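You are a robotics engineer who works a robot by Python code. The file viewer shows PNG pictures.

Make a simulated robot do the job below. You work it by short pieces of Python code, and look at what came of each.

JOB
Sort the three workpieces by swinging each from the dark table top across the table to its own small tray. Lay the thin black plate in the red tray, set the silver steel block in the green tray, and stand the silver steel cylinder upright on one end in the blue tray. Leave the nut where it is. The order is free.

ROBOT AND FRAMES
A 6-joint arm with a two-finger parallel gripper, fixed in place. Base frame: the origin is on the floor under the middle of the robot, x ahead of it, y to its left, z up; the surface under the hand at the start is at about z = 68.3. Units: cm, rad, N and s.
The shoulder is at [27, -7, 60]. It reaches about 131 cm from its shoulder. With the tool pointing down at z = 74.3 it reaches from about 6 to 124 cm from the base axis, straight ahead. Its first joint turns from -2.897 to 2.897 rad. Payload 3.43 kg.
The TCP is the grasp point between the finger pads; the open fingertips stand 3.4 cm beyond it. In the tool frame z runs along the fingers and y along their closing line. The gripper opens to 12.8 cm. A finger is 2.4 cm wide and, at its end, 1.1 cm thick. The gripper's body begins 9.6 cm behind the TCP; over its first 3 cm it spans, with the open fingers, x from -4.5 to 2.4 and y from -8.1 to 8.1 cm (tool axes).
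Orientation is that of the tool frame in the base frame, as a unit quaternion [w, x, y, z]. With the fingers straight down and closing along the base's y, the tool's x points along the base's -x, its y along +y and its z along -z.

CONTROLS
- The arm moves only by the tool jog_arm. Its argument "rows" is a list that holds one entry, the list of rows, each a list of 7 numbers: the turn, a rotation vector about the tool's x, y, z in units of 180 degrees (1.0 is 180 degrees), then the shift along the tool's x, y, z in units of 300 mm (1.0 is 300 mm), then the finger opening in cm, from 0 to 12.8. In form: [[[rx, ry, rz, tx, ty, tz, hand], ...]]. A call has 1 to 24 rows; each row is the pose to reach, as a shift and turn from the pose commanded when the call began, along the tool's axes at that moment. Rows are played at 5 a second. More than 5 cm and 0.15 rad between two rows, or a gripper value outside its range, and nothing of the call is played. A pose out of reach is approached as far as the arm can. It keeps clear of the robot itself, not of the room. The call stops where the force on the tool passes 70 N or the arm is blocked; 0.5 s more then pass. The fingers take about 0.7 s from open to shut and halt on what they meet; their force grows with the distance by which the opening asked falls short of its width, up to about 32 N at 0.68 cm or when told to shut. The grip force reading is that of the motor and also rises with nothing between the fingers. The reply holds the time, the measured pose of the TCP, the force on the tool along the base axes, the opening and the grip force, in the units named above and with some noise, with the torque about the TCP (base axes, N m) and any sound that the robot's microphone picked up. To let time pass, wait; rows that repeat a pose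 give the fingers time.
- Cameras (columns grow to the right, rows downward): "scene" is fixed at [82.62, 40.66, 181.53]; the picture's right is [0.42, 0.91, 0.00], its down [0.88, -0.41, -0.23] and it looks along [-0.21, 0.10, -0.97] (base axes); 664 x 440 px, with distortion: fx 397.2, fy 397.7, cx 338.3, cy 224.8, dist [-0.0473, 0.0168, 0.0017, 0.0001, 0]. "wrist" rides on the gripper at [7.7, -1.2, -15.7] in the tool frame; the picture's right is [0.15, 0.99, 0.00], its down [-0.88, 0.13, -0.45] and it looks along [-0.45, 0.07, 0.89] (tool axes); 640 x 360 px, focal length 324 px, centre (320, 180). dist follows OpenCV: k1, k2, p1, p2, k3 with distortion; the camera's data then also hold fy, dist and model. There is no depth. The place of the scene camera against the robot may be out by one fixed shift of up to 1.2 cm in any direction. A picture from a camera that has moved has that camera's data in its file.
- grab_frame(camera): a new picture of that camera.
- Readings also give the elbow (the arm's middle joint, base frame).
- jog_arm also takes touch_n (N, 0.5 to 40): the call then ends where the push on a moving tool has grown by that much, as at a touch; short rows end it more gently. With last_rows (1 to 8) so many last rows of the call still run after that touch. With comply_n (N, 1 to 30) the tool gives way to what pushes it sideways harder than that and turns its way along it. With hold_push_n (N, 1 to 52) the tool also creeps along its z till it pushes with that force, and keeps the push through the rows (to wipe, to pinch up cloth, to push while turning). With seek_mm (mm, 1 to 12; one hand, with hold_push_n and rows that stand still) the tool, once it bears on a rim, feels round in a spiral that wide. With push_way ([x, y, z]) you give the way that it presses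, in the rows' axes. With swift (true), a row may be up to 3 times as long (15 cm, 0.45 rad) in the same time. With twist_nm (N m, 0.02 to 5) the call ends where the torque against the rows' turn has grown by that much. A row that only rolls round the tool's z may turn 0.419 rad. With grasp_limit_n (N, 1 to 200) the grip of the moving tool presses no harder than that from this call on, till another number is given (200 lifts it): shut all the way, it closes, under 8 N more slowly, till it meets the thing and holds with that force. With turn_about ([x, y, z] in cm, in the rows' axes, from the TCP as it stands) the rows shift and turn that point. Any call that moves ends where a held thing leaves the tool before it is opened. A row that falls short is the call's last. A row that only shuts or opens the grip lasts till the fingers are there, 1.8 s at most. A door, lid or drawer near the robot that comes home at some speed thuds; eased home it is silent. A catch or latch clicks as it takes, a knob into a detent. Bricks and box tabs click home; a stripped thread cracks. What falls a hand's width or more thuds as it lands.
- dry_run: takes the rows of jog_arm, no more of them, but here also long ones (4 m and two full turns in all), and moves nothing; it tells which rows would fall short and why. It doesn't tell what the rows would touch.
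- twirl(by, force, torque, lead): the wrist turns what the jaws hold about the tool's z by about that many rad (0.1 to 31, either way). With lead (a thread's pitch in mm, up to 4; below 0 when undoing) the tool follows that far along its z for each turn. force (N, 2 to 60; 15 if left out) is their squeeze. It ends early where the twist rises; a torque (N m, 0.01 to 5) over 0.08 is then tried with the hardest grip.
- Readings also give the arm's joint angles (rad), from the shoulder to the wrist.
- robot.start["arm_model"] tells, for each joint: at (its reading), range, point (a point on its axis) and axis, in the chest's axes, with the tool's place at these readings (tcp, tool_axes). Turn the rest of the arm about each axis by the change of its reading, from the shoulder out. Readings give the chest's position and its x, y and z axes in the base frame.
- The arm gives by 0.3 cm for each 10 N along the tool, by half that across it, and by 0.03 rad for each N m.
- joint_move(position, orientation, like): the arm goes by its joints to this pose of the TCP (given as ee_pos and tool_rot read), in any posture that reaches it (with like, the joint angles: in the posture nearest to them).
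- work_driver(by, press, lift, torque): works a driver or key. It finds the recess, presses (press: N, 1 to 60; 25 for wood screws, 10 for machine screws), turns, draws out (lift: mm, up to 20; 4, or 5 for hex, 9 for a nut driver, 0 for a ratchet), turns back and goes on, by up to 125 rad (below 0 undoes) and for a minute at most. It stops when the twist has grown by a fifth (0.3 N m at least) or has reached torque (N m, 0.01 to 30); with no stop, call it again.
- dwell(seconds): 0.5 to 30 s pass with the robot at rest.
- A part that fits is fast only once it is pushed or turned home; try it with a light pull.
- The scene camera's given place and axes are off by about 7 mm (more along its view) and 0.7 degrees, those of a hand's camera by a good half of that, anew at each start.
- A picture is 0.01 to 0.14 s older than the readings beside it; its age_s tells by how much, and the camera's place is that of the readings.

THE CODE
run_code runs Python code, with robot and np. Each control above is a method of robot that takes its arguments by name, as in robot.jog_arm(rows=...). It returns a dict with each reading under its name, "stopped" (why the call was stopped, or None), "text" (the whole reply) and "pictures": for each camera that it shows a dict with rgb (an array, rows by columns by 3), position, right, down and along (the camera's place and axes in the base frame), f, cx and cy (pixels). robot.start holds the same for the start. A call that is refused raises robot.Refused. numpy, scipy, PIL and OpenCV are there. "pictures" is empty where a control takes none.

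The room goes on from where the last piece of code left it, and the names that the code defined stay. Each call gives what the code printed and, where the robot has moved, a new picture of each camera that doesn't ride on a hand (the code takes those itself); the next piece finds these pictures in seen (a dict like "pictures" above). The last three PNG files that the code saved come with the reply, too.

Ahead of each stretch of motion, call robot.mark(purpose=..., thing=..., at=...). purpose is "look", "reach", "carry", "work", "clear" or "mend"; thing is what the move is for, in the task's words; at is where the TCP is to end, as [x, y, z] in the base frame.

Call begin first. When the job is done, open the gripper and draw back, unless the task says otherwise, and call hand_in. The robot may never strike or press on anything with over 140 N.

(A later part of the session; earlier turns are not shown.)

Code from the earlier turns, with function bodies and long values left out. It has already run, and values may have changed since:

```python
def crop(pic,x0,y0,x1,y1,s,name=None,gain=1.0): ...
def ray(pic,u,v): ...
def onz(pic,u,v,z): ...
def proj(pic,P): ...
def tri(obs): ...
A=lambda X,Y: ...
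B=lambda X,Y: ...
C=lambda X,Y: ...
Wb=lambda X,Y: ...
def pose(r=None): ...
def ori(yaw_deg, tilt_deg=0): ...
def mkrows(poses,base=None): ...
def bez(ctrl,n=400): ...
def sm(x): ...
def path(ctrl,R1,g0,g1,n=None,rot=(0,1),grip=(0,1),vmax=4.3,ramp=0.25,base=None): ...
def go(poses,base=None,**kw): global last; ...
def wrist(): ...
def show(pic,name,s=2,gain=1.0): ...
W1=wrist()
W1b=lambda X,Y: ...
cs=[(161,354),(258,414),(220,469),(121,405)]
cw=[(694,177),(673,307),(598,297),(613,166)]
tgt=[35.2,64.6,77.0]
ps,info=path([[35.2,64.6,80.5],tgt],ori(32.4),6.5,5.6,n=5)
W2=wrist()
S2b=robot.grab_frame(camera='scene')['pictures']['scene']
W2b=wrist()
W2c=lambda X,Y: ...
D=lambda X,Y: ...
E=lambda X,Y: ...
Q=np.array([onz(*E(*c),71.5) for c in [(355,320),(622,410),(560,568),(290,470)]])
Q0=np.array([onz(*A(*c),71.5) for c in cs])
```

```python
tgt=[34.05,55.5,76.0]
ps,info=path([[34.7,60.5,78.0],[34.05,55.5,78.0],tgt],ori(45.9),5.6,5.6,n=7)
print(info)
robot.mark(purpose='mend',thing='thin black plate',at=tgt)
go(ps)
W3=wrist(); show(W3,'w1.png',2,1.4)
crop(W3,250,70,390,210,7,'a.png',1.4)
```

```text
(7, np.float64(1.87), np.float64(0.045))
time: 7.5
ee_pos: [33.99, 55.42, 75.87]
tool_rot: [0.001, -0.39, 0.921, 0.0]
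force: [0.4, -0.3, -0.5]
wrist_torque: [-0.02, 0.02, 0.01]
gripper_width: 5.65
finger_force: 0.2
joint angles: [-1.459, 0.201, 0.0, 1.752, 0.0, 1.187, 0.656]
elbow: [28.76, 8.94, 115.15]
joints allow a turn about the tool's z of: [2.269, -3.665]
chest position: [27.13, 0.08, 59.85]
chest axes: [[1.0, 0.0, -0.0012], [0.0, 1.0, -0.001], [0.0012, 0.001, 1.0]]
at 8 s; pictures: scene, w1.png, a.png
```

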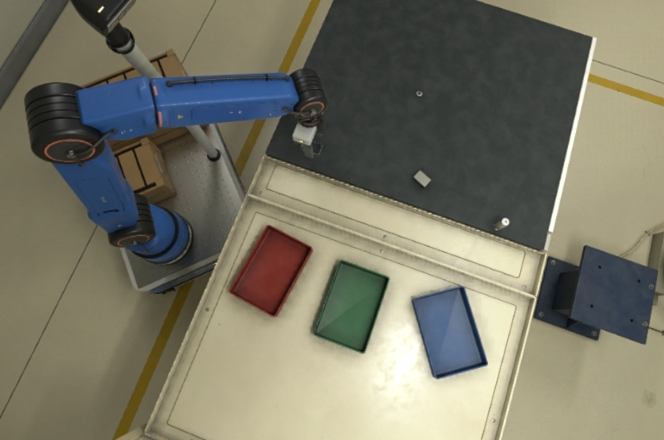

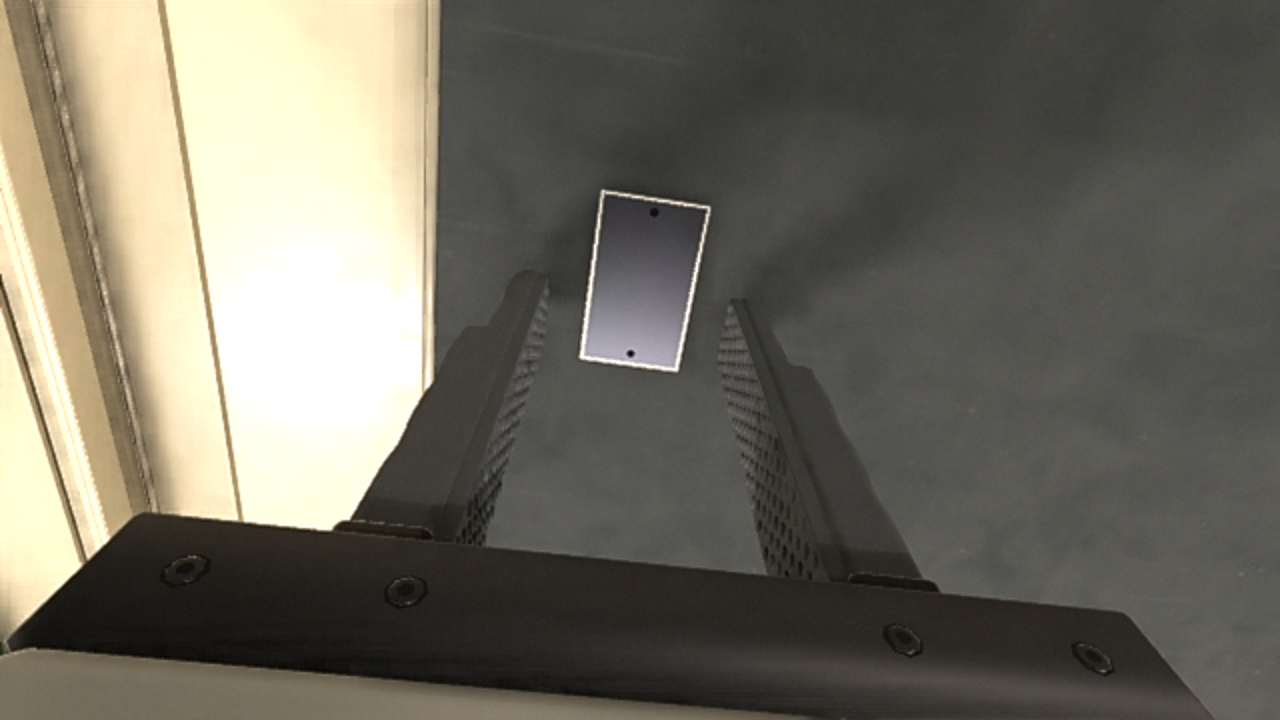

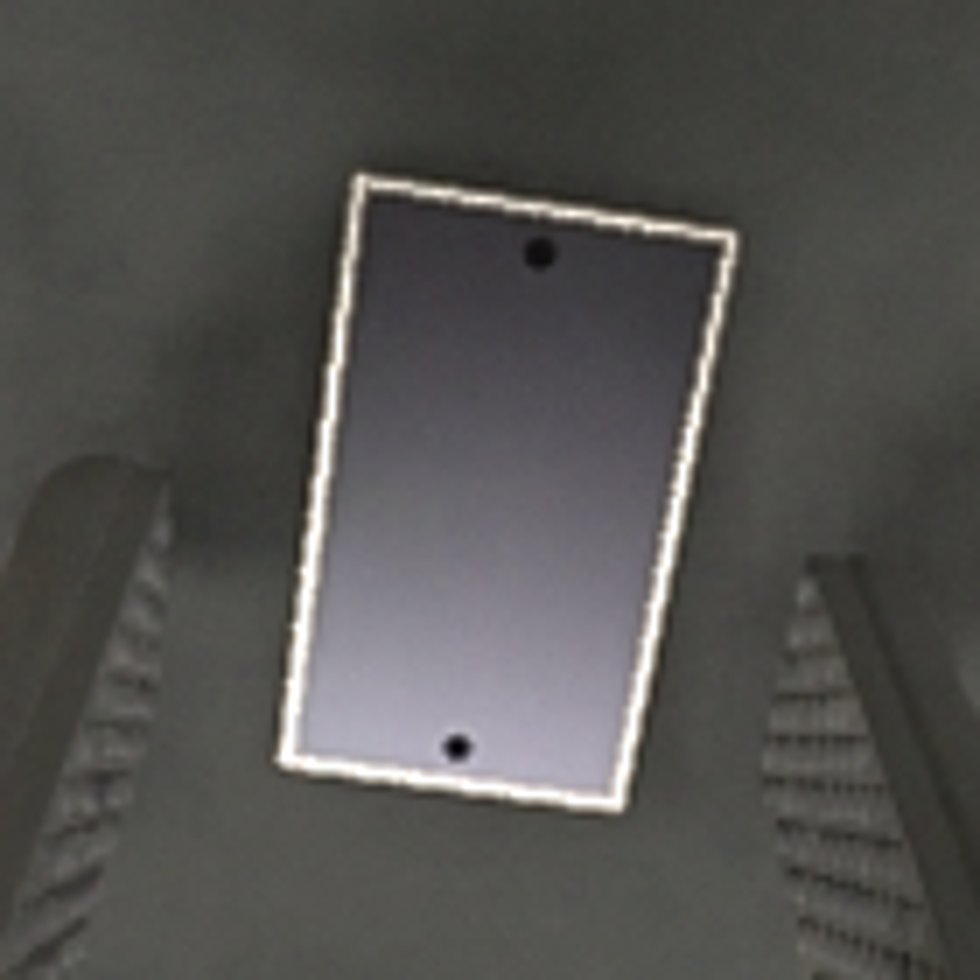

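```python
F=lambda X,Y:(W3,250+X/7,70+Y/7)
print(tri([D(398,826),F(278,768)]),tri([D(930,768),F(626,813)]),tri([D(645,725),F(457,747)]))
c3=[(738,231),(626,813),(278,768),(354,173)]
for z in (71.2,71.5,71.8):
    P=np.array([onz(*F(*b),z) for b in c3])
    print(z,P.mean(0),[round(np.linalg.norm(P[i]-P[(i+1)%4]),2) for i in range(4)],np.degrees(np.arctan2(*(P[1]-P[0]+P[2]-P[3])[[1,0]])))
c1=[(677,186),(563,836),(186,786),(263,128)]
for z in (71.2,71.5,71.8):
    P=np.array([onz(W1,280+b[0]/10,70+b[1]/10,z) for b in c1])
    print(z,P.mean(0),[round(np.linalg.norm(P[i]-P[(i+1)%4]),2) for i in range(4)])
```

```text
(array([37.45, 56.28, 71.08]), [0.11, 0.11]) (array([34.86, 58.72, 71.16]), [0.13, 0.13]) (array([35.86, 57.16, 71.04]), [0.13, 0.13])
71.2 [33.92 55.3  71.2 ] [np.float64(5.99), np.float64(3.55), np.float64(6.0), np.float64(3.47)] 45.99257941059019
71.5 [33.86 55.21 71.5 ] [np.float64(5.9), np.float64(3.5), np.float64(5.91), np.float64(3.42)] 45.99257941059021
71.8 [33.79 55.12 71.8 ] [np.float64(5.81), np.float64(3.45), np.float64(5.82), np.float64(3.37)] 45.99257941059016
71.2 [35.36 64.76 71.2 ] [np.float64(6.04), np.float64(3.55), np.float64(6.02), np.float64(3.56)]
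71.5 [35.29 64.7  71.5 ] [np.float64(5.98), np.float64(3.52), np.float64(5.95), np.float64(3.52)]
71.8 [35.22 64.64 71.8 ] [np.float64(5.91), np.float64(3.48), np.float64(5.89), np.float64(3.48)]
at 8 s; pictures: none, as the robot has not moved
```

```python
p0,R0=pose()
R=ori(46.0)
zs=[75.5,75.15,74.9,74.7,74.55,74.4,74.25,74.1,73.95,73.8,73.65,73.5]
ps=[([33.96,55.33,z],R,5.6) for z in zs]
robot.mark(purpose='reach',thing='thin black plate',at=[33.96,55.33,74.3])
go(ps,touch_n=2.5)
W4=wrist(); crop(W4,240,70,400,220,7,'a.png',1.6)
```

```text
time: 9.8
ee_pos: [34.06, 55.3, 74.4]
tool_rot: [0.001, -0.39, 0.921, 0.0]
force: [-0.7, -1.2, 0.2]
wrist_torque: [0.01, -0.03, 0.0]
gripper_width: 5.65
finger_force: 0.1
joint angles: [-1.459, 0.208, 0.0, 1.773, 0.0, 1.159, 0.656]
elbow: [29.01, 8.97, 115.36]
joints allow a turn about the tool's z of: [2.269, -3.665]
chest position: [27.13, 0.08, 59.85]
chest axes: [[1.0, 0.0, -0.0012], [0.0, 1.0, -0.001], [0.0012, 0.001, 1.0]]
stopped in row 9: the force on the tool changed by as much as was asked; the commanded pose now lies on the row's line, as far along as the tool got
at 10 s; pictures: scene, a.png
```

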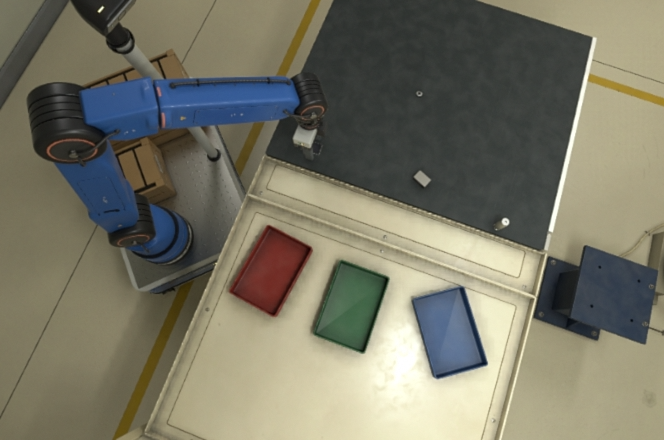

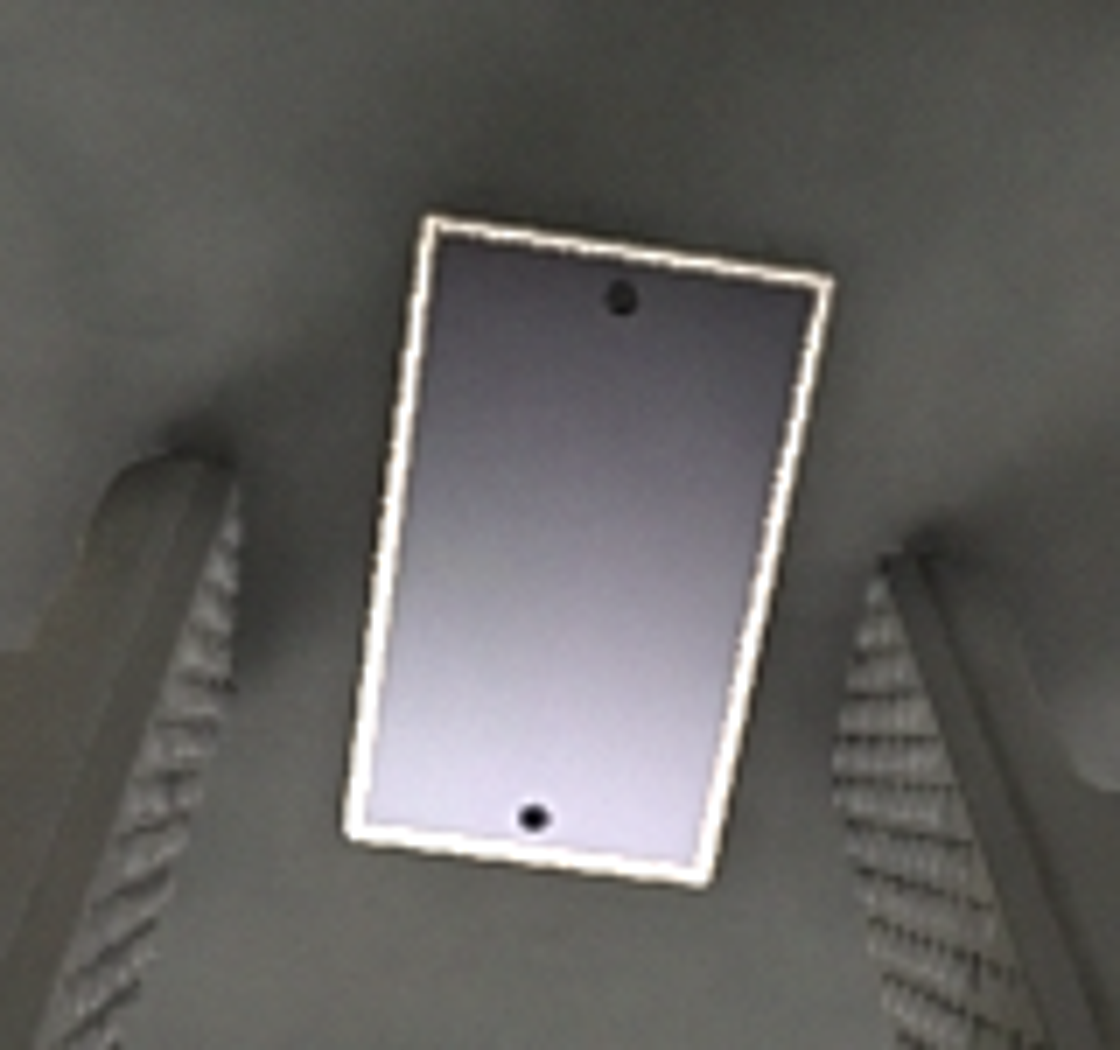

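```python
last=robot.jog_arm(rows=[[[0,0,0,0,0,0,0.0]]],grasp_limit_n=20)
print(last['text'])
W5=wrist(); crop(W5,240,70,400,220,7,'a.png',1.6)
```

```text
time: 11.2
ee_pos: [34.31, 55.44, 74.5]
tool_rot: [-0.003, -0.391, 0.92, -0.001]
force: [0.1, -0.5, 0.2]
mean force: [-0.41, 0.12, -0.08]
wrist_torque: [0.0, 0.01, 0.01]
gripper_width: 3.4
finger_force: 18.0
joint angles: [-1.456, 0.211, 0.0, 1.77, 0.003, 1.166, 0.651]
elbow: [28.85, 9.34, 114.91]
joints allow a turn about the tool's z of: [2.269, -3.665]
chest position: [27.13, 0.08, 59.85]
chest axes: [[1.0, 0.0, -0.0012], [0.0, 1.0, -0.001], [0.0012, 0.001, 1.0]]
at 11 s; pictures: scene, a.png
```

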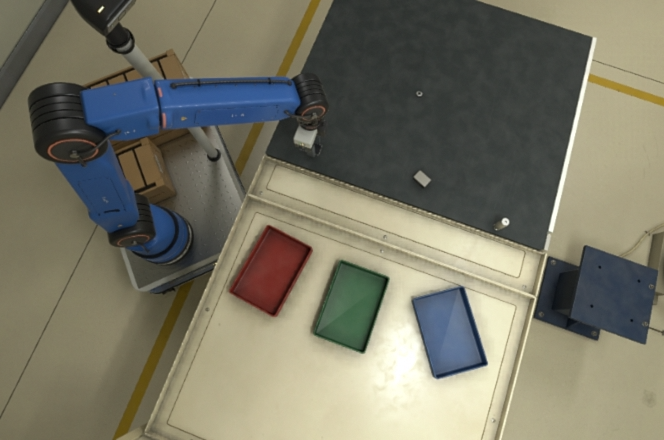

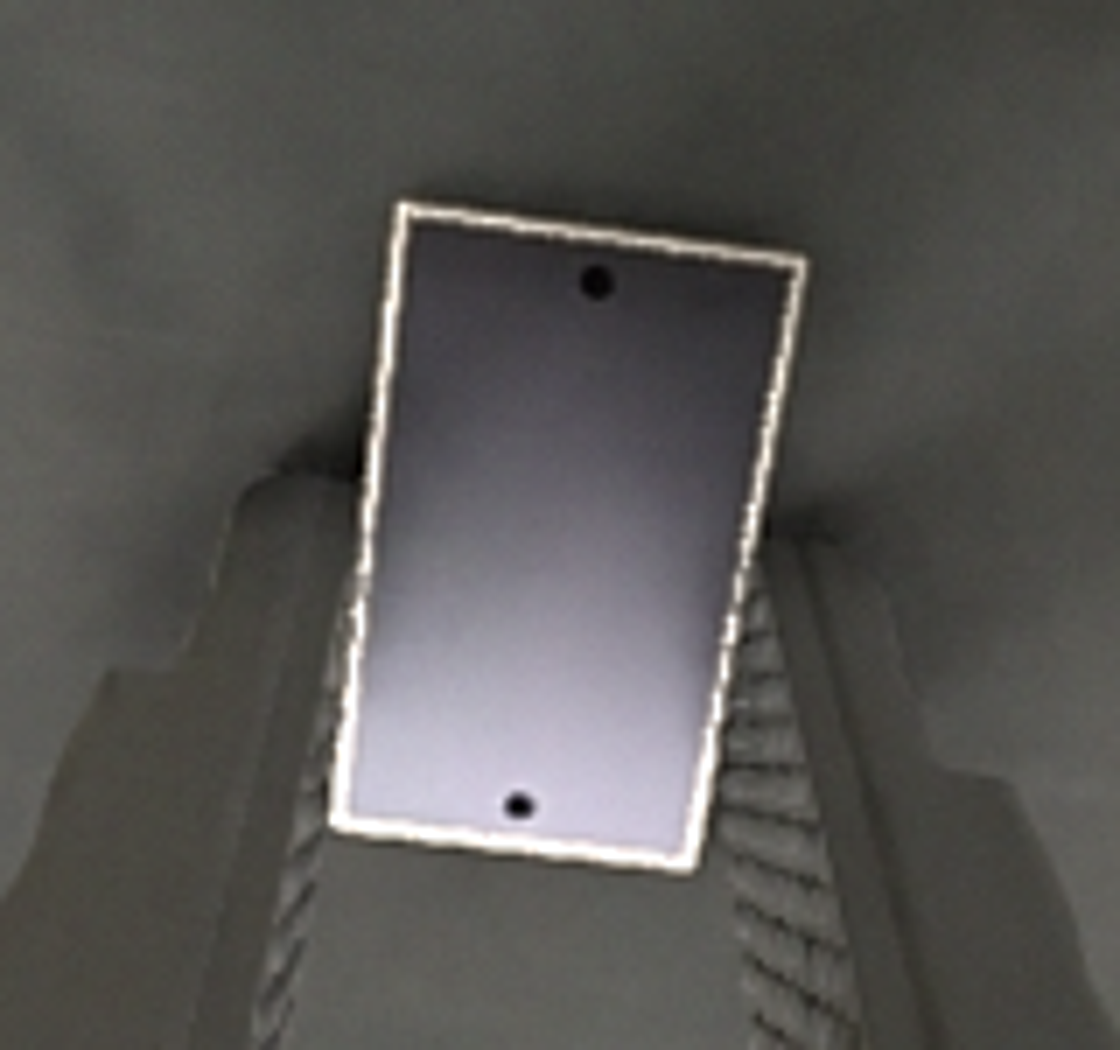

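```python
for nm,cc in [('red',[(291,124),(516,243),(330,587),(97,458)]),('green',[(653,299),(898,388),(772,769),(518,668)]),('blue',[(1010,492),(1268,430),(1391,823),(1130,895)])]:
    P=np.array([onz(*C(*c),71.8) for c in cc]);print(nm,P.mean(0),[round(np.linalg.norm(P[i]-P[(i+1)%4]),1) for i in range(4)],np.degrees(np.arctan2(*(P[1]-P[0]+P[2]-P[3])[[1,0]])))
p0,R0=pose()
tgt=[63.0,29.9,78.0]
ps,info=path([p0+[0,0,6],p0+[2,-1,12],[50,44,88],[62,31,87],[63,29.9,82],tgt],ori(37),0,0,rot=(0.12,0.85),vmax=3.9,ramp=0.3)
print(info); print(np.array([p[0] for p in ps]))
print(robot.dry_run(rows=[mkrows(ps)])['text'])
robot.mark(purpose='carry',thing='thin black plate',at=[63.0,29.9,72.1])
go(ps)
W6=wrist(); show(W6,'w1.png',2,1.2)
```

```text
red [62.73 29.62 71.8 ] [np.float64(14.6), np.float64(21.2), np.float64(14.7), np.float64(21.3)] 37.201733737288066
green [80.83 45.65 71.8 ] [np.float64(14.4), np.float64(21.4), np.float64(14.5), np.float64(21.1)] 44.486003191908914
blue [98.1 66.5 71.8] [np.float64(14.8), np.float64(21.3), np.float64(14.5), np.float64(21.5)] 78.48041037894627
(19, np.float64(3.82), np.float64(0.02))
[[34.31 55.44 74.88]
 [34.33 55.43 75.79]
 [34.42 55.38 77.52]
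 [34.78 55.17 80.12]
 [35.98 54.41 83.19]
 [38.43 52.71 85.45]
 [41.34 50.54 86.6 ]
 [44.31 48.21 87.19]
 [47.23 45.77 87.48]
 [50.08 43.24 87.59]
 [52.85 40.61 87.56]
 [55.53 37.9  87.34]
 [58.14 35.17 86.82]
 [60.58 32.53 85.69]
 [62.28 30.69 83.47]
 [62.86 30.06 80.99]
 [62.98 29.92 79.28]
 [63.   29.9  78.38]
 [63.   29.9  78.  ]]
every row is in reach
time: 16.3
ee_pos: [62.64, 30.0, 78.04]
tool_rot: [0.002, -0.319, 0.948, -0.001]
force: [1.1, 1.0, -0.1]
wrist_torque: [-0.01, 0.01, 0.0]
gripper_width: 3.4
finger_force: 17.6
joint angles: [-0.805, -0.005, 0.0, 1.958, -0.003, 1.183, 0.157]
elbow: [29.68, -4.01, 117.38]
joints allow a turn about the tool's z of: [2.793, -3.142]
chest position: [27.14, 0.03, 59.84]
chest axes: [[1.0, 0.0, -0.0014], [0.0, 1.0, -0.0001], [0.0014, 0.0001, 1.0]]
at 16 s; pictures: scene, w1.png
```

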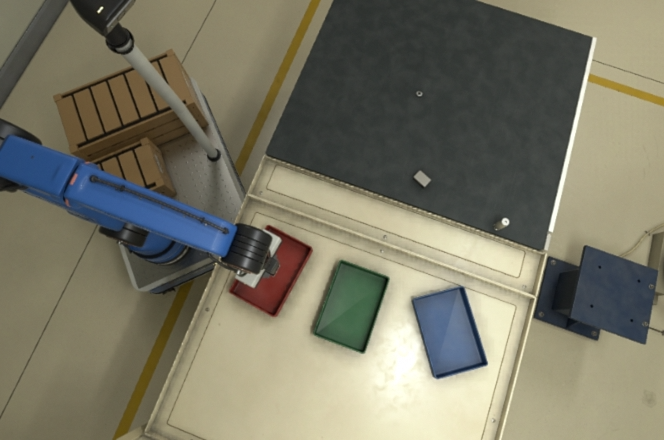

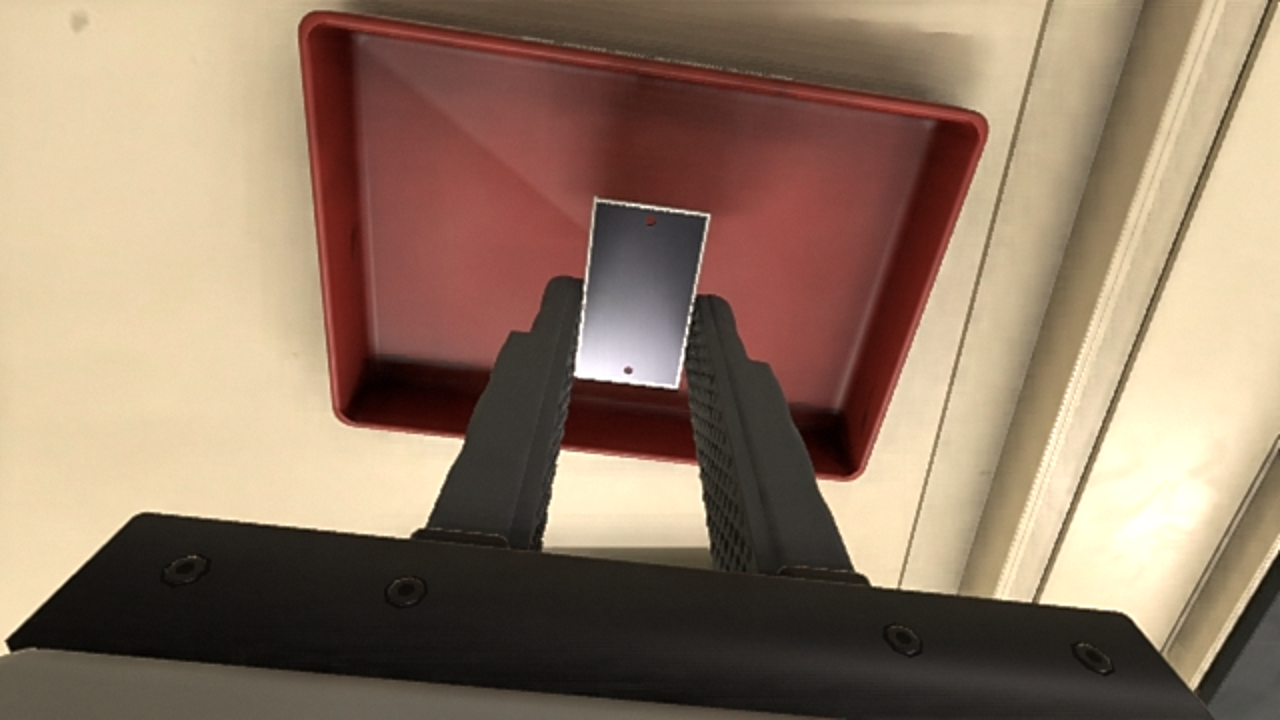

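```python
G=lambda X,Y:(W6,X/2,Y/2)
print('speck',tri([Wb(186,295),G(79,21)]))
print('r3',tri([Wb(238,235),G(301,14)]))
print('r1',tri([Wb(500,68),G(988,115)]))
print('r2',tri([Wb(613,262),G(860,479)]))
print('floor r3',tri([Wb(268,229),G(355,35)]))
print('floor r1',tri([Wb(497,84),G(937,122)]))
P=np.array([onz(*G(*c),71.8) for c in [(301,14),(988,115),(860,479),(337,423)]]);print(P,P.mean(0))
```

```text
speck (array([69.42, 12.27, 71.52]), [0.27, 0.27])
r3 (array([63.54, 17.81, 73.85]), [0.11, 0.11])
r1 (array([51.13, 33.94, 71.76]), [0.14, 0.14])
r2 (array([62.33, 42.47, 72.27]), [0.11, 0.11])
floor r3 (array([63.69, 18.47, 71.4 ]), [0.16, 0.16])
floor r1 (array([52.16, 33.53, 70.46]), [0.19, 0.19])
[[64.09 17.11 71.8 ]
 [51.02 33.86 71.8 ]
 [62.34 42.83 71.8 ]
 [75.6  25.96 71.8 ]] [63.26 29.94 71.8 ]
at 16 s; pictures: none, as the robot has not moved
```

```python
R=ori(37)
zs=[77.5,77,76.5,76,75.5,75,74.5,74,73.55,73.15,72.85,72.6,72.4,72.25,72.1,71.95,71.8,71.65,71.5,71.35,71.2]
p0,_=pose()
ps=[([p0[0]+min(1,i/6)*0.3,p0[1],z],R,0) for i,z in enumerate(zs)]
robot.mark(purpose='carry',thing='thin black plate',at=[62.95,30.0,72.1])
go(ps,touch_n=2.5)
W7=wrist(); show(W7,'w1.png',2,1.2)
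```

```text
time: 20.2
ee_pos: [63.0, 29.9, 72.1]
tool_rot: [0.002, -0.315, 0.949, 0.001]
force: [1.7, 0.6, 2.0]
wrist_torque: [0.04, 0.01, -0.01]
gripper_width: 3.4
finger_force: 18.5
joint angles: [-0.799, 0.035, 0.0, 2.039, -0.002, 1.061, 0.161]
elbow: [31.37, -2.42, 116.92]
joints allow a turn about the tool's z of: [2.793, -3.142]
chest position: [27.15, 0.03, 59.84]
chest axes: [[1.0, 0.0, -0.0014], [0.0, 1.0, -0.0002], [0.0014, 0.0002, 1.0]]
stopped in row 17: the force on the tool changed by as much as was asked; the commanded pose now lies on the row's line, as far along as the tool got
at 20 s; pictures: scene, w1.png
```

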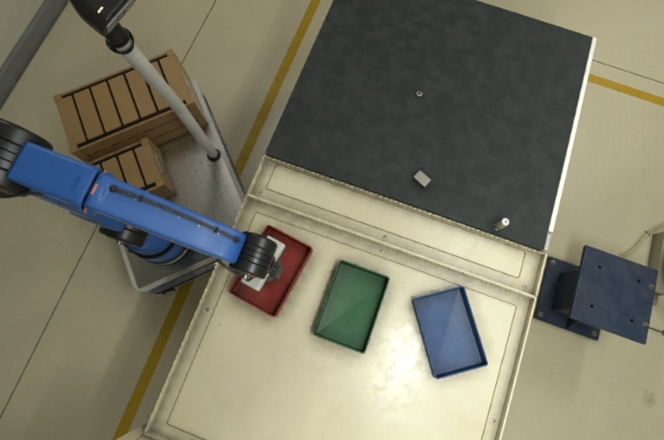

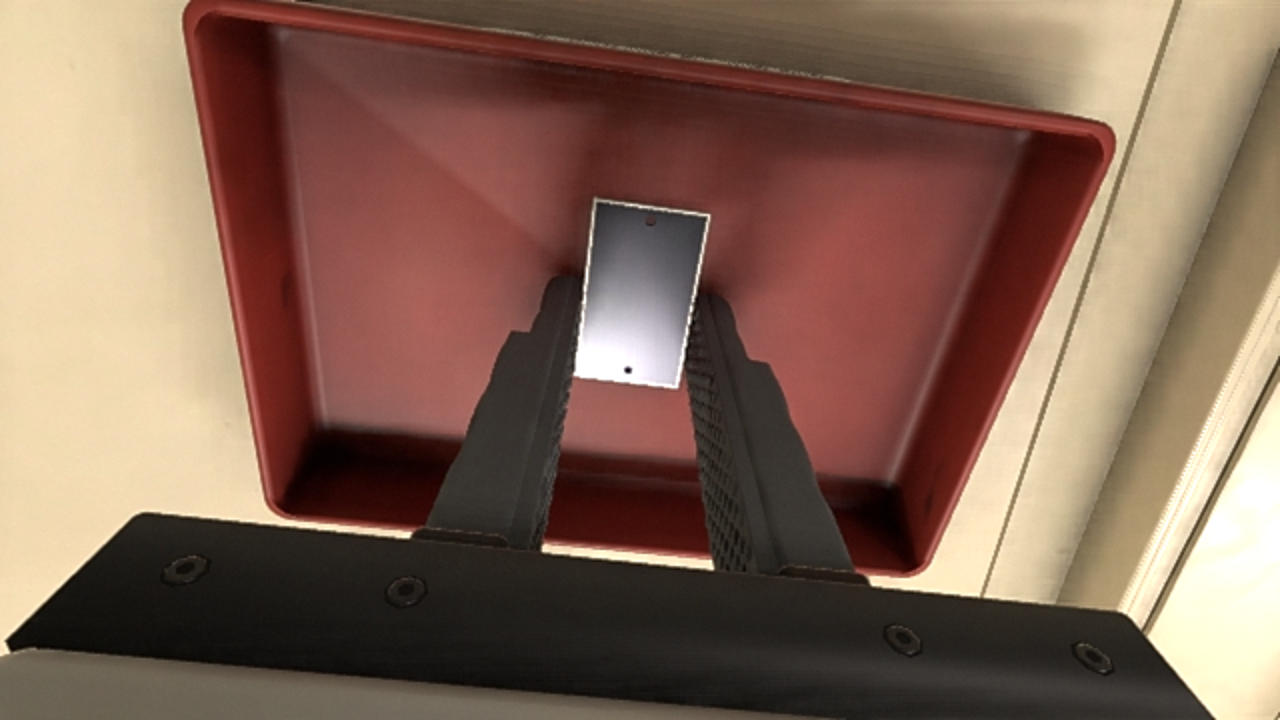

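```python
b0=onz(*B(247,183),71.0); o,r=ray(*B(298,203)); t=((b0-o)[:2]@r[:2])/(r[:2]@r[:2]); print('block corner',b0,o+t*r)
Sx=seen['scene']
P=np.array([onz(*A(*c),73.3) for c in [(620,643),(661,600),(728,659),(688,703)]]);print(P.mean(0))
P=np.array([onz(*B(*c),73.3) for c in [(298,203),(437,179),(408,350),(275,379)]]);print(P.mean(0))
p0,R0=pose()
robot.mark(purpose='clear',thing='thin black plate',at=list(map(float,p0+[0,0,0.1])))
go([(p0+[0,0,0.1],R0,5.6)])
p0,R0=pose()
tgt=[57.4,79.5,81.0]
ps,info=path([p0+[0,0,7],p0+[0,3,13],[61,55,88],[57.8,76,87],tgt],ori(21),5.6,6.0,rot=(0.12,0.9),grip=(0.2,0.3),vmax=4.5,ramp=0.25)
print(info); print(np.array([p[0] for p in ps]))
print(robot.dry_run(rows=[mkrows(ps)])['text'])
robot.mark(purpose='reach',thing='silver steel block',at=tgt)
go(ps)
W8=wrist(); show(W8,'w1.png',2,1.2)
```

```text
block corner [56.11 77.85 71.  ] [56.06 77.86 72.7 ]
[57.01 79.4  73.3 ]
[57.46 79.52 73.3 ]
time: 21.1
ee_pos: [62.98, 29.86, 72.1]
tool_rot: [0.001, -0.315, 0.949, 0.001]
force: [0.5, 1.5, 0.3]
wrist_torque: [-0.01, -0.01, 0.03]
gripper_width: 5.61
finger_force: 0.0
joint angles: [-0.798, 0.035, 0.0, 2.04, -0.002, 1.061, 0.159]
elbow: [31.37, -2.42, 116.92]
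joints allow a turn about the tool's z of: [2.793, -3.142]
chest position: [27.14, 0.03, 59.84]
chest axes: [[1.0, 0.0, -0.0014], [0.0, 1.0, -0.0002], [0.0014, 0.0002, 1.0]]
(18, np.float64(4.38), np.float64(0.032))
[[62.98 29.86 72.6 ]
 [62.98 29.9  74.  ]
 [62.97 30.17 76.68]
 [62.93 31.35 80.32]
 [62.75 34.39 83.36]
 [62.44 38.41 85.04]
 [62.07 42.66 86.03]
 [61.64 46.98 86.65]
 [61.16 51.31 87.03]
 [60.64 55.66 87.24]
 [60.08 60.   87.31]
 [59.49 64.34 87.18]
 [58.89 68.66 86.72]
 [58.3  72.86 85.75]
 [57.81 76.31 84.18]
 [57.54 78.38 82.51]
 [57.43 79.24 81.42]
 [57.4  79.5  81.  ]]
every row is in reach
time: 25.9
ee_pos: [57.23, 79.38, 80.97]
tool_rot: [0.0, -0.184, 0.983, -0.001]
force: [0.1, -0.3, 0.1]
wrist_torque: [0.01, 0.03, 0.0]
gripper_width: 5.89
finger_force: 0.0
joint angles: [-1.236, 0.77, 0.0, 0.716, -0.003, 1.655, 0.864]
elbow: [41.07, 33.55, 97.94]
joints allow a turn about the tool's z of: [2.094, -3.84]
chest position: [27.09, 0.11, 59.82]
chest axes: [[1.0, 0.0, -0.0015], [0.0, 1.0, -0.0022], [0.0015, 0.0022, 1.0]]
at 26 s; pictures: scene, w1.png
```

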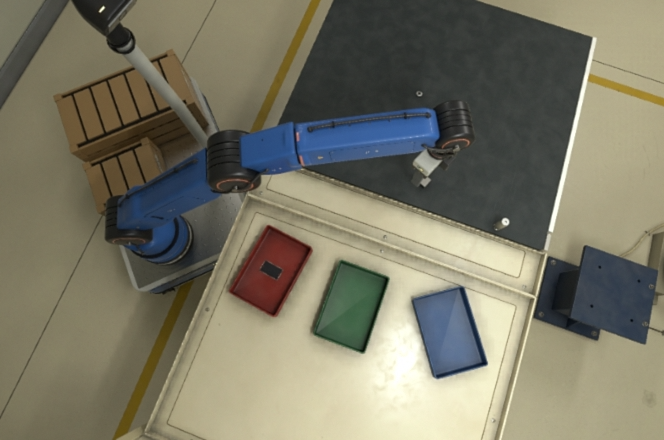

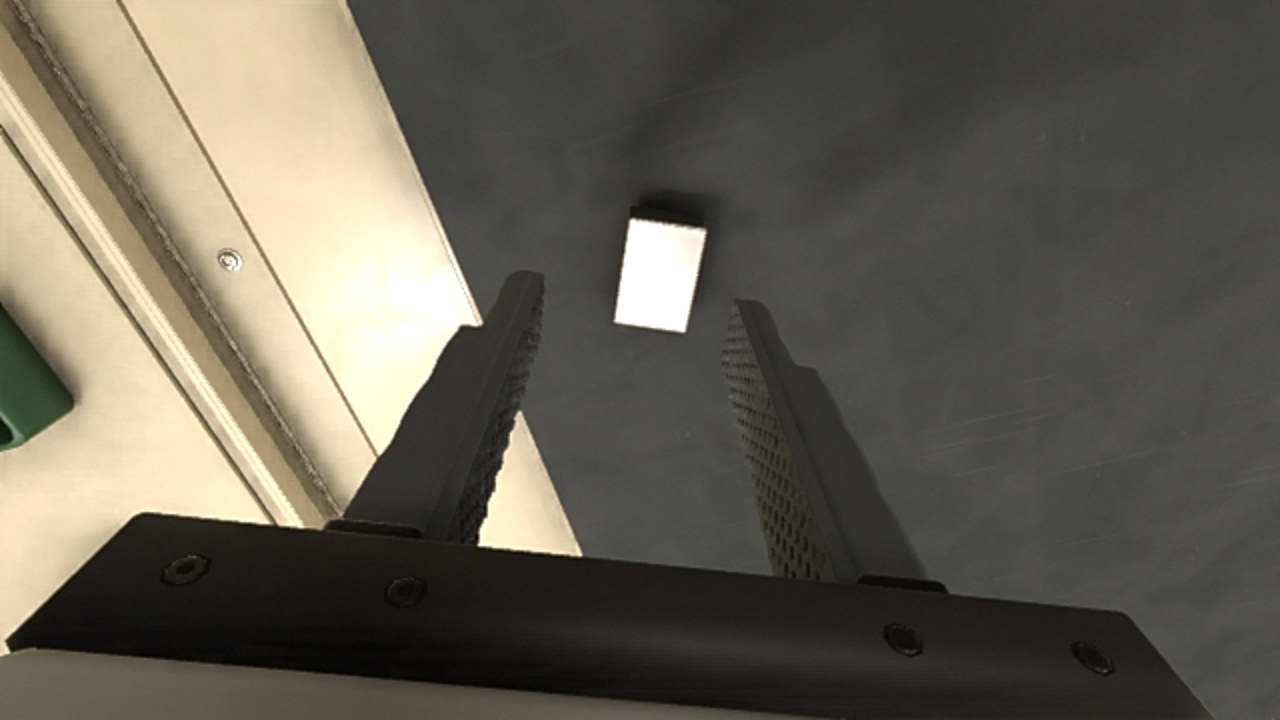

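```python
H=lambda X,Y:(W8,X/2,Y/2)
cb=[(629,218),(707,228),(686,333),(614,322)]
for a,b in zip([(298,203),(437,179),(408,350),(275,379)],cb): print(tri([B(*a),H(*b)]))
print('bottom',tri([B(247,183),H(631,205)]))
for z in (72.7,73,73.3):
    P=np.array([onz(*H(*b),z) for b in cb])
    print(z,P.mean(0),[round(np.linalg.norm(P[i]-P[(i+1)%4]),2) for i in range(4)],np.degrees(np.arctan2(*(P[2]-P[1]+P[3]-P[0])[[1,0]])),np.degrees(np.arctan2(*(P[1]-P[0]+P[2]-P[3])[[1,0]])))
crop(W8,290,85,370,180,10,'a.png',1.0)
```

```text
(array([56.18, 78.21, 72.3 ]), [0.04, 0.04])
(array([55.1 , 80.99, 72.36]), [0.04, 0.04])
(array([59.21, 82.61, 72.28]), [0.05, 0.05])
(array([60.3 , 79.78, 72.32]), [0.0, 0.0])
bottom (array([56.17, 78.22, 70.53]), [0.03, 0.03])
72.7 [57.59 80.32 72.7 ] [np.float64(2.97), np.float64(4.41), np.float64(2.97), np.float64(4.3)] 21.12390679492433 111.30962626512874
73 [57.5  80.26 73.  ] [np.float64(2.93), np.float64(4.35), np.float64(2.93), np.float64(4.25)] 21.1239067949243 111.30962626512881
73.3 [57.41 80.2  73.3 ] [np.float64(2.89), np.float64(4.3), np.float64(2.9), np.float64(4.19)] 21.123906794924338 111.30962626512873
at 26 s; pictures: a.png
```

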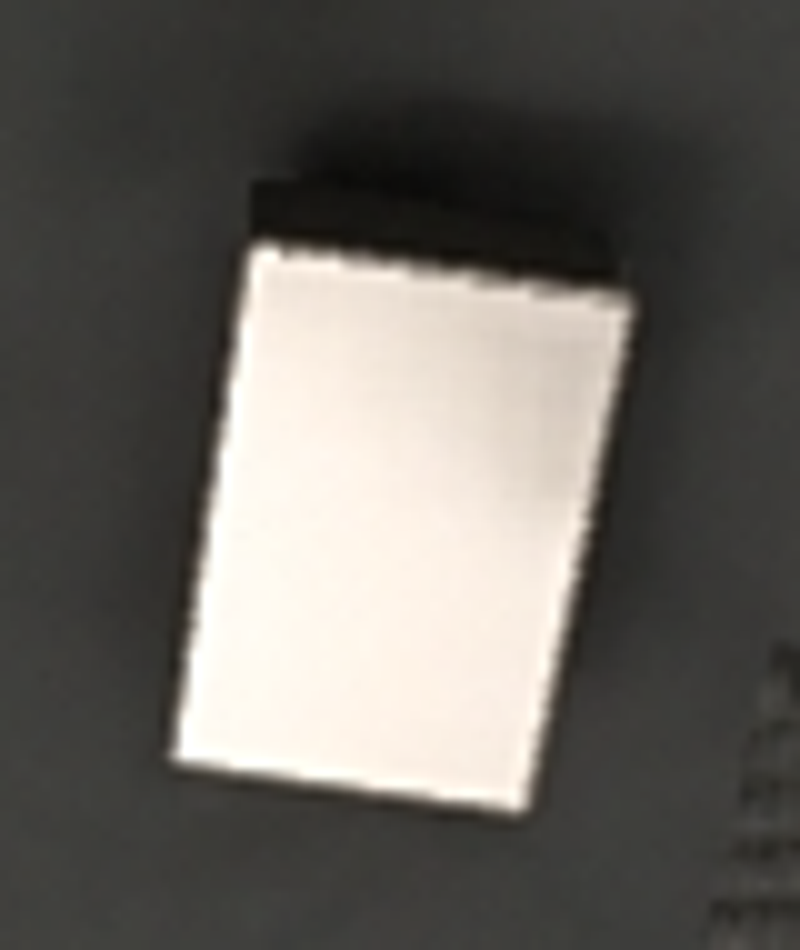

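```python
tgt=[57.55,80.3,74.85]
ps,info=path([[57.55,80.3,78.5],tgt],ori(21.2),5.9,5.9,n=6,ramp=0.4)
robot.mark(purpose='reach',thing='silver steel block',at=tgt)
go(ps)
W9=wrist(); show(W9,'w1.png',2,1.2)
```

```text
time: 27.3
ee_pos: [57.71, 80.55, 74.8]
tool_rot: [0.0, -0.184, 0.983, -0.001]
force: [0.7, 0.7, 0.2]
wrist_torque: [0.0, 0.0, -0.01]
gripper_width: 5.89
finger_force: 0.0
joint angles: [-1.234, 0.787, 0.0, 0.812, -0.003, 1.543, 0.862]
elbow: [41.56, 34.19, 97.36]
joints allow a turn about the tool's z of: [2.094, -3.84]
chest position: [27.09, 0.12, 59.82]
chest axes: [[1.0, 0.0, -0.0015], [0.0, 1.0, -0.0023], [0.0015, 0.0023, 1.0]]
at 27 s; pictures: scene, w1.png
```

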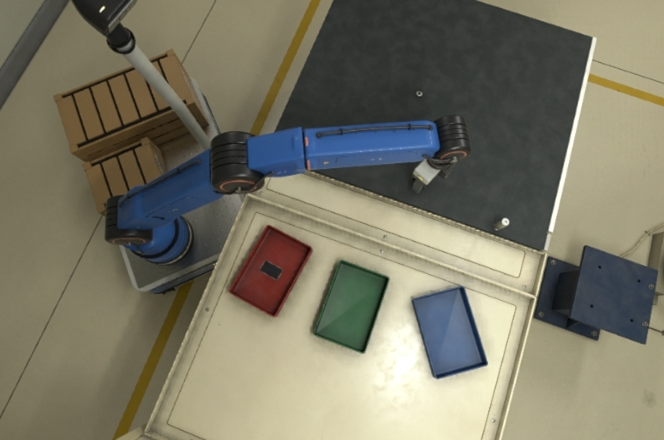

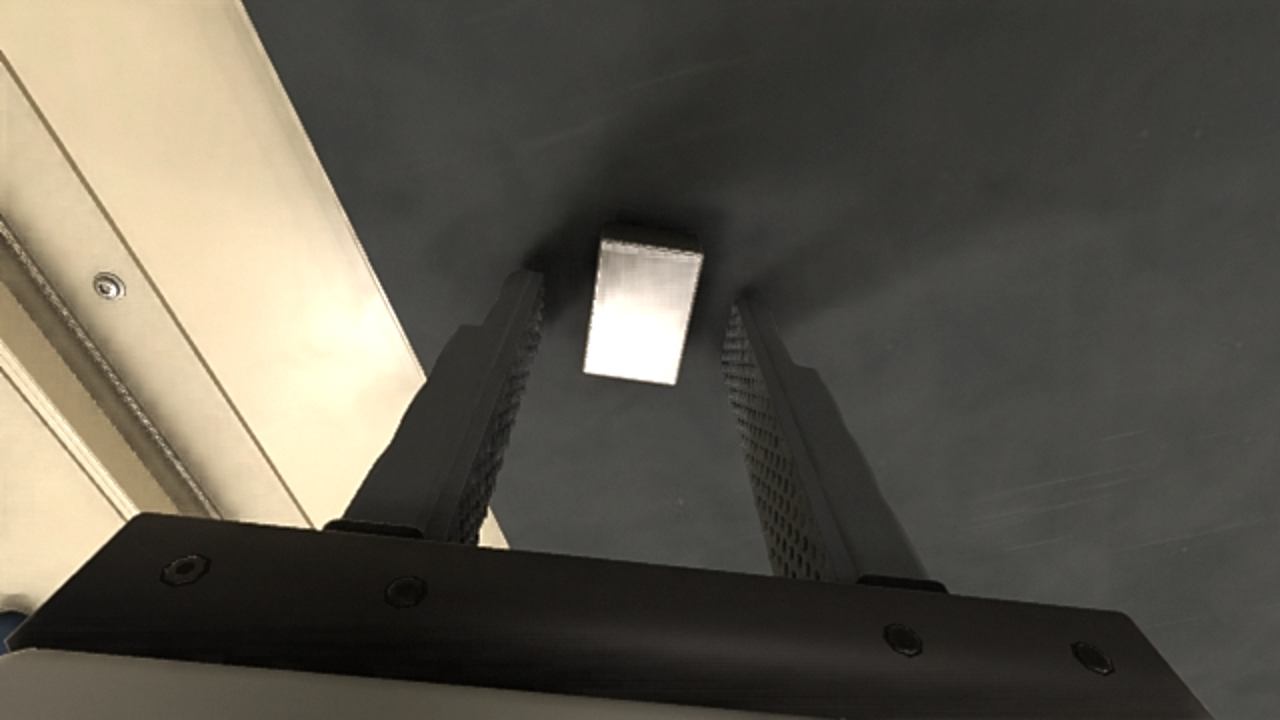

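```python
last=robot.jog_arm(rows=[[[0,0,0,0,0,0,0.0]]],grasp_limit_n=25)
print(last['text'])
if 2.5<last['gripper_width']<3.3:
    p0,R0=pose()
    tgt=[81.2,46.0,77.0]
    ps,info=path([p0+[0,0,6],p0+[1.5,-2,12],[70,63,88],[80.3,47.3,87],[81.2,46,81.5],tgt],ori(44.5),0,0,rot=(0.12,0.85),vmax=4.1,ramp=0.28)
    print(info)
    d=robot.dry_run(rows=[mkrows(ps)])['text'];print(d)
    if 'every row is in reach' in d:
        robot.mark(purpose='carry',thing='silver steel block',at=[81.2,46.0,72.5])
        go(ps)
W10=wrist(); show(W10,'w1.png',2,1.2)
```

```text
time: 28.9
ee_pos: [57.67, 80.52, 74.84]
tool_rot: [0.001, -0.184, 0.983, -0.001]
force: [-1.0, 1.2, 2.5]
mean force: [-0.23, 0.1, 0.31]
wrist_torque: [0.03, -0.04, 0.0]
gripper_width: 2.96
finger_force: 23.6
joint angles: [-1.234, 0.785, 0.0, 0.815, -0.003, 1.541, 0.862]
elbow: [41.66, 34.15, 97.17]
joints allow a turn about the tool's z of: [2.094, -3.84]
chest position: [27.09, 0.12, 59.82]
chest axes: [[1.0, 0.0, -0.0015], [0.0, 1.0, -0.0022], [0.0015, 0.0022, 1.0]]
(19, np.float64(3.98), np.float64(0.049))
every row is in reach
time: 33.4
ee_pos: [81.37, 45.81, 76.79]
tool_rot: [0.001, -0.379, 0.925, 0.003]
force: [0.0, -0.6, -2.0]
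wrist_torque: [0.02, -0.01, 0.0]
gripper_width: 2.96
finger_force: 22.8
joint angles: [-0.77, 0.417, 0.0, 1.415, 0.005, 1.306, -0.007]
elbow: [46.53, 11.87, 110.45]
joints allow a turn about the tool's z of: [2.967, -2.967]
chest position: [26.99, 0.01, 59.82]
chest axes: [[1.0, -0.0001, -0.0018], [0.0001, 1.0, -0.001], [0.0018, 0.001, 1.0]]
at 33 s; pictures: scene, w1.png
```

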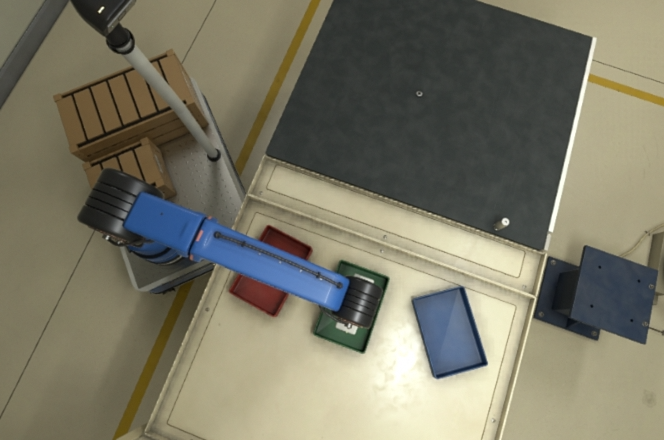

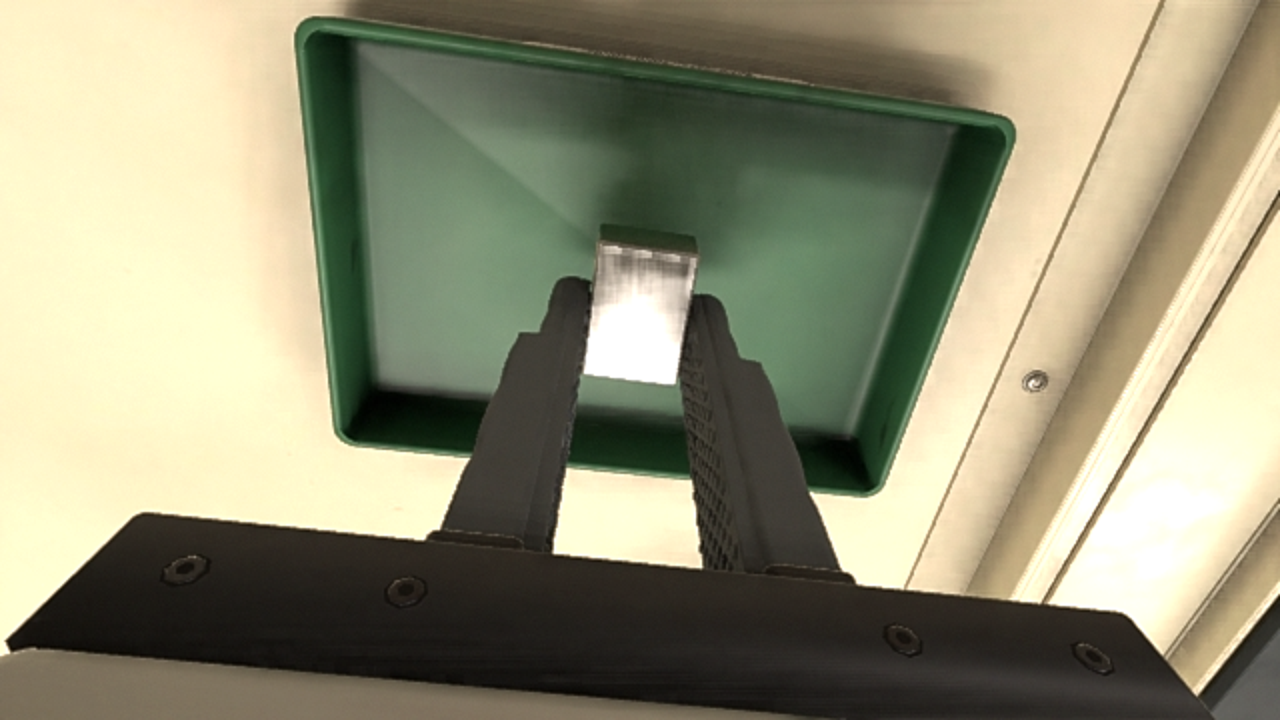

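```python
p0,R0=pose()
zs=[76.3,75.8,75.3,74.8,74.3,73.85,73.45,73.15,72.9,72.7,72.55,72.4,72.25,72.1,71.95,71.8,71.65]
ps=[([p0[0],p0[1],z],R0,0) for z in zs]
robot.mark(purpose='carry',thing='silver steel block',at=[float(p0[0]),float(p0[1]),72.5])
go(ps,touch_n=3.5)
W11=wrist(); show(W11,'w1.png',2,1.2)
# cylinder from start views
print(onz(*B(378,1025),71.0), onz(*A(1125,942),71.0))
for z in (76,76.5,77): print(z,onz(*B(535,1170),z),onz(*A(1174,909),z))
```

```text
time: 36.7
ee_pos: [81.17, 45.9, 72.65]
tool_rot: [0.0, -0.379, 0.925, 0.002]
force: [-0.4, -0.1, -1.8]
wrist_torque: [-0.01, -0.02, -0.02]
gripper_width: 2.96
finger_force: 24.1
joint angles: [-0.771, 0.431, 0.0, 1.48, 0.005, 1.225, -0.007]
elbow: [46.99, 12.31, 110.63]
joints allow a turn about the tool's z of: [2.967, -2.967]
chest position: [26.99, 0.01, 59.82]
chest axes: [[1.0, 0.0, -0.0018], [0.0, 1.0, -0.001], [0.0018, 0.001, 1.0]]
stopped in row 14: the force on the tool changed by as much as was asked; the commanded pose now lies on the row's line, as far along as the tool got
[79.57 94.   71.  ] [78.62 93.07 71.  ]
76 [80.16 95.08 76.  ] [78.41 93.56 76.  ]
76.5 [79.75 94.41 76.5 ] [78.43 93.31 76.5 ]
77 [79.34 93.74 77.  ] [78.45 93.06 77.  ]
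at 37 s; pictures: scene, w1.png
```

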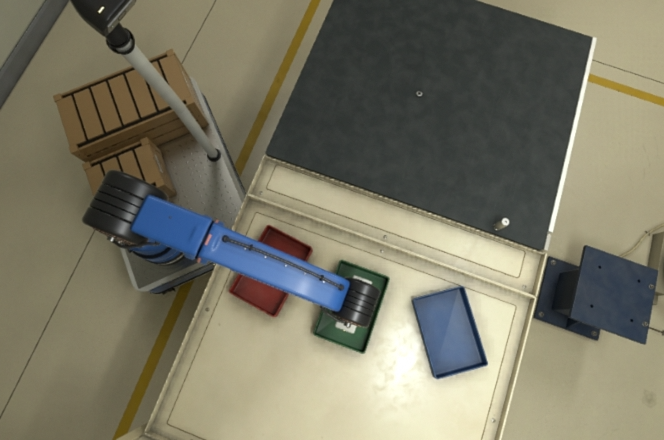

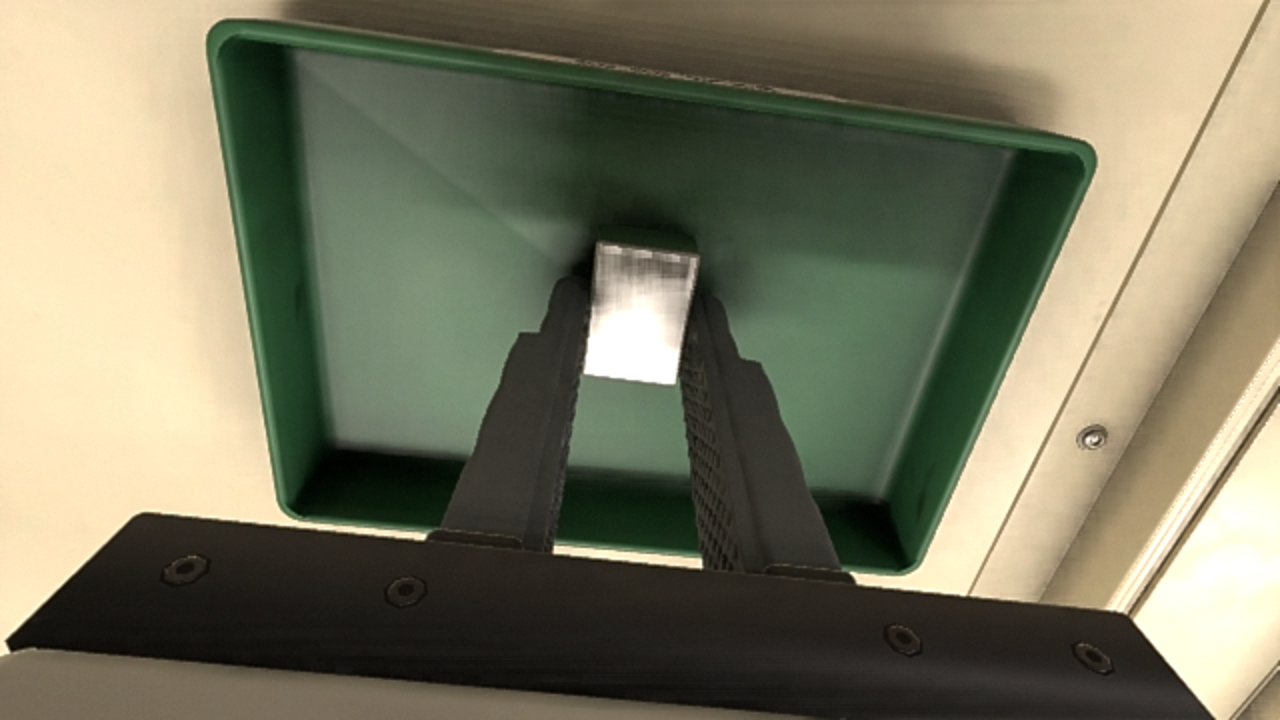

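```python
p0,R0=pose()
Rc=ori(62.7,40); zt=Rc.apply([0,0,1])
cyl=np.array([79.3,94.0,74.5])
grasp=cyl-1.0*zt; pre=grasp-8.5*zt
print(grasp,pre)
pa=p0+[0,0,-0.12]
ps,info=path([pa+[0,0,7],pa+[-0.5,2.5,13],[77,66,89],pre-7*zt,pre],Rc,5.2,6.0,rot=(0.1,0.88),grip=(0.2,0.3),vmax=4.5,ramp=0.25,base=(pa,R0))
print(info); print(np.array([p[0] for p in ps]))
d=robot.dry_run(rows=[mkrows(ps+[(grasp,Rc,6),(grasp+[0,0,3],Rc,6)])])['text'];print(d)
if 'every row is in reach' in d:
    robot.mark(purpose='clear',thing='silver steel block',at=list(map(float,pa)))
    go([(pa,R0,0),(pa,R0,5.2)])
    robot.mark(purpose='reach',thing='silver steel cylinder',at=list(map(float,pre)))
    go(ps)
    W12=wrist(); show(W12,'w1.png',2,1.2)
```

```text
[79.01 93.43 75.27] [76.5  88.57 81.78]
(16, np.float64(4.41), np.float64(0.099))
[[81.17 45.9  73.08]
 [81.16 45.95 74.72]
 [81.1  46.26 77.82]
 [80.82 47.64 81.74]
 [80.16 50.81 84.67]
 [79.34 54.82 86.32]
 [78.51 59.05 87.26]
 [77.72 63.36 87.76]
 [76.97 67.71 87.96]
 [76.29 72.07 87.89]
 [75.74 76.43 87.49]
 [75.43 80.74 86.59]
 [75.52 84.62 85.06]
 [75.96 87.15 83.33]
 [76.34 88.25 82.19]
 [76.5  88.57 81.78]]
every row is in reach
time: 37.7
ee_pos: [81.22, 45.78, 72.44]
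tool_rot: [0.0, -0.379, 0.925, 0.002]
force: [0.7, 1.3, 0.6]
wrist_torque: [0.03, -0.01, 0.01]
gripper_width: 5.15
finger_force: 0.0
joint angles: [-0.771, 0.433, 0.0, 1.484, 0.005, 1.223, -0.005]
elbow: [47.2, 12.57, 110.18]
joints allow a turn about the tool's z of: [2.967, -2.967]
chest position: [26.99, 0.01, 59.82]
chest axes: [[1.0, 0.0, -0.0018], [0.0, 1.0, -0.001], [0.0018, 0.001, 1.0]]
time: 41.3
ee_pos: [76.68, 88.68, 81.82]
tool_rot: [0.292, -0.486, 0.805, 0.177]
force: [0.3, 1.1, -0.4]
wrist_torque: [0.0, -0.02, 0.02]
gripper_width: 5.97
finger_force: 0.0
joint angles: [-1.093, 0.757, 0.0, 0.845, -0.005, 0.841, 0.009]
elbow: [46.55, 30.74, 98.17]
joints allow a turn about the tool's z of: [2.967, -2.967]
chest position: [27.04, 0.09, 59.82]
chest axes: [[1.0, 0.0001, -0.0017], [-0.0001, 1.0, -0.0021], [0.0017, 0.0021, 1.0]]
at 41 s; pictures: scene, w1.png
```

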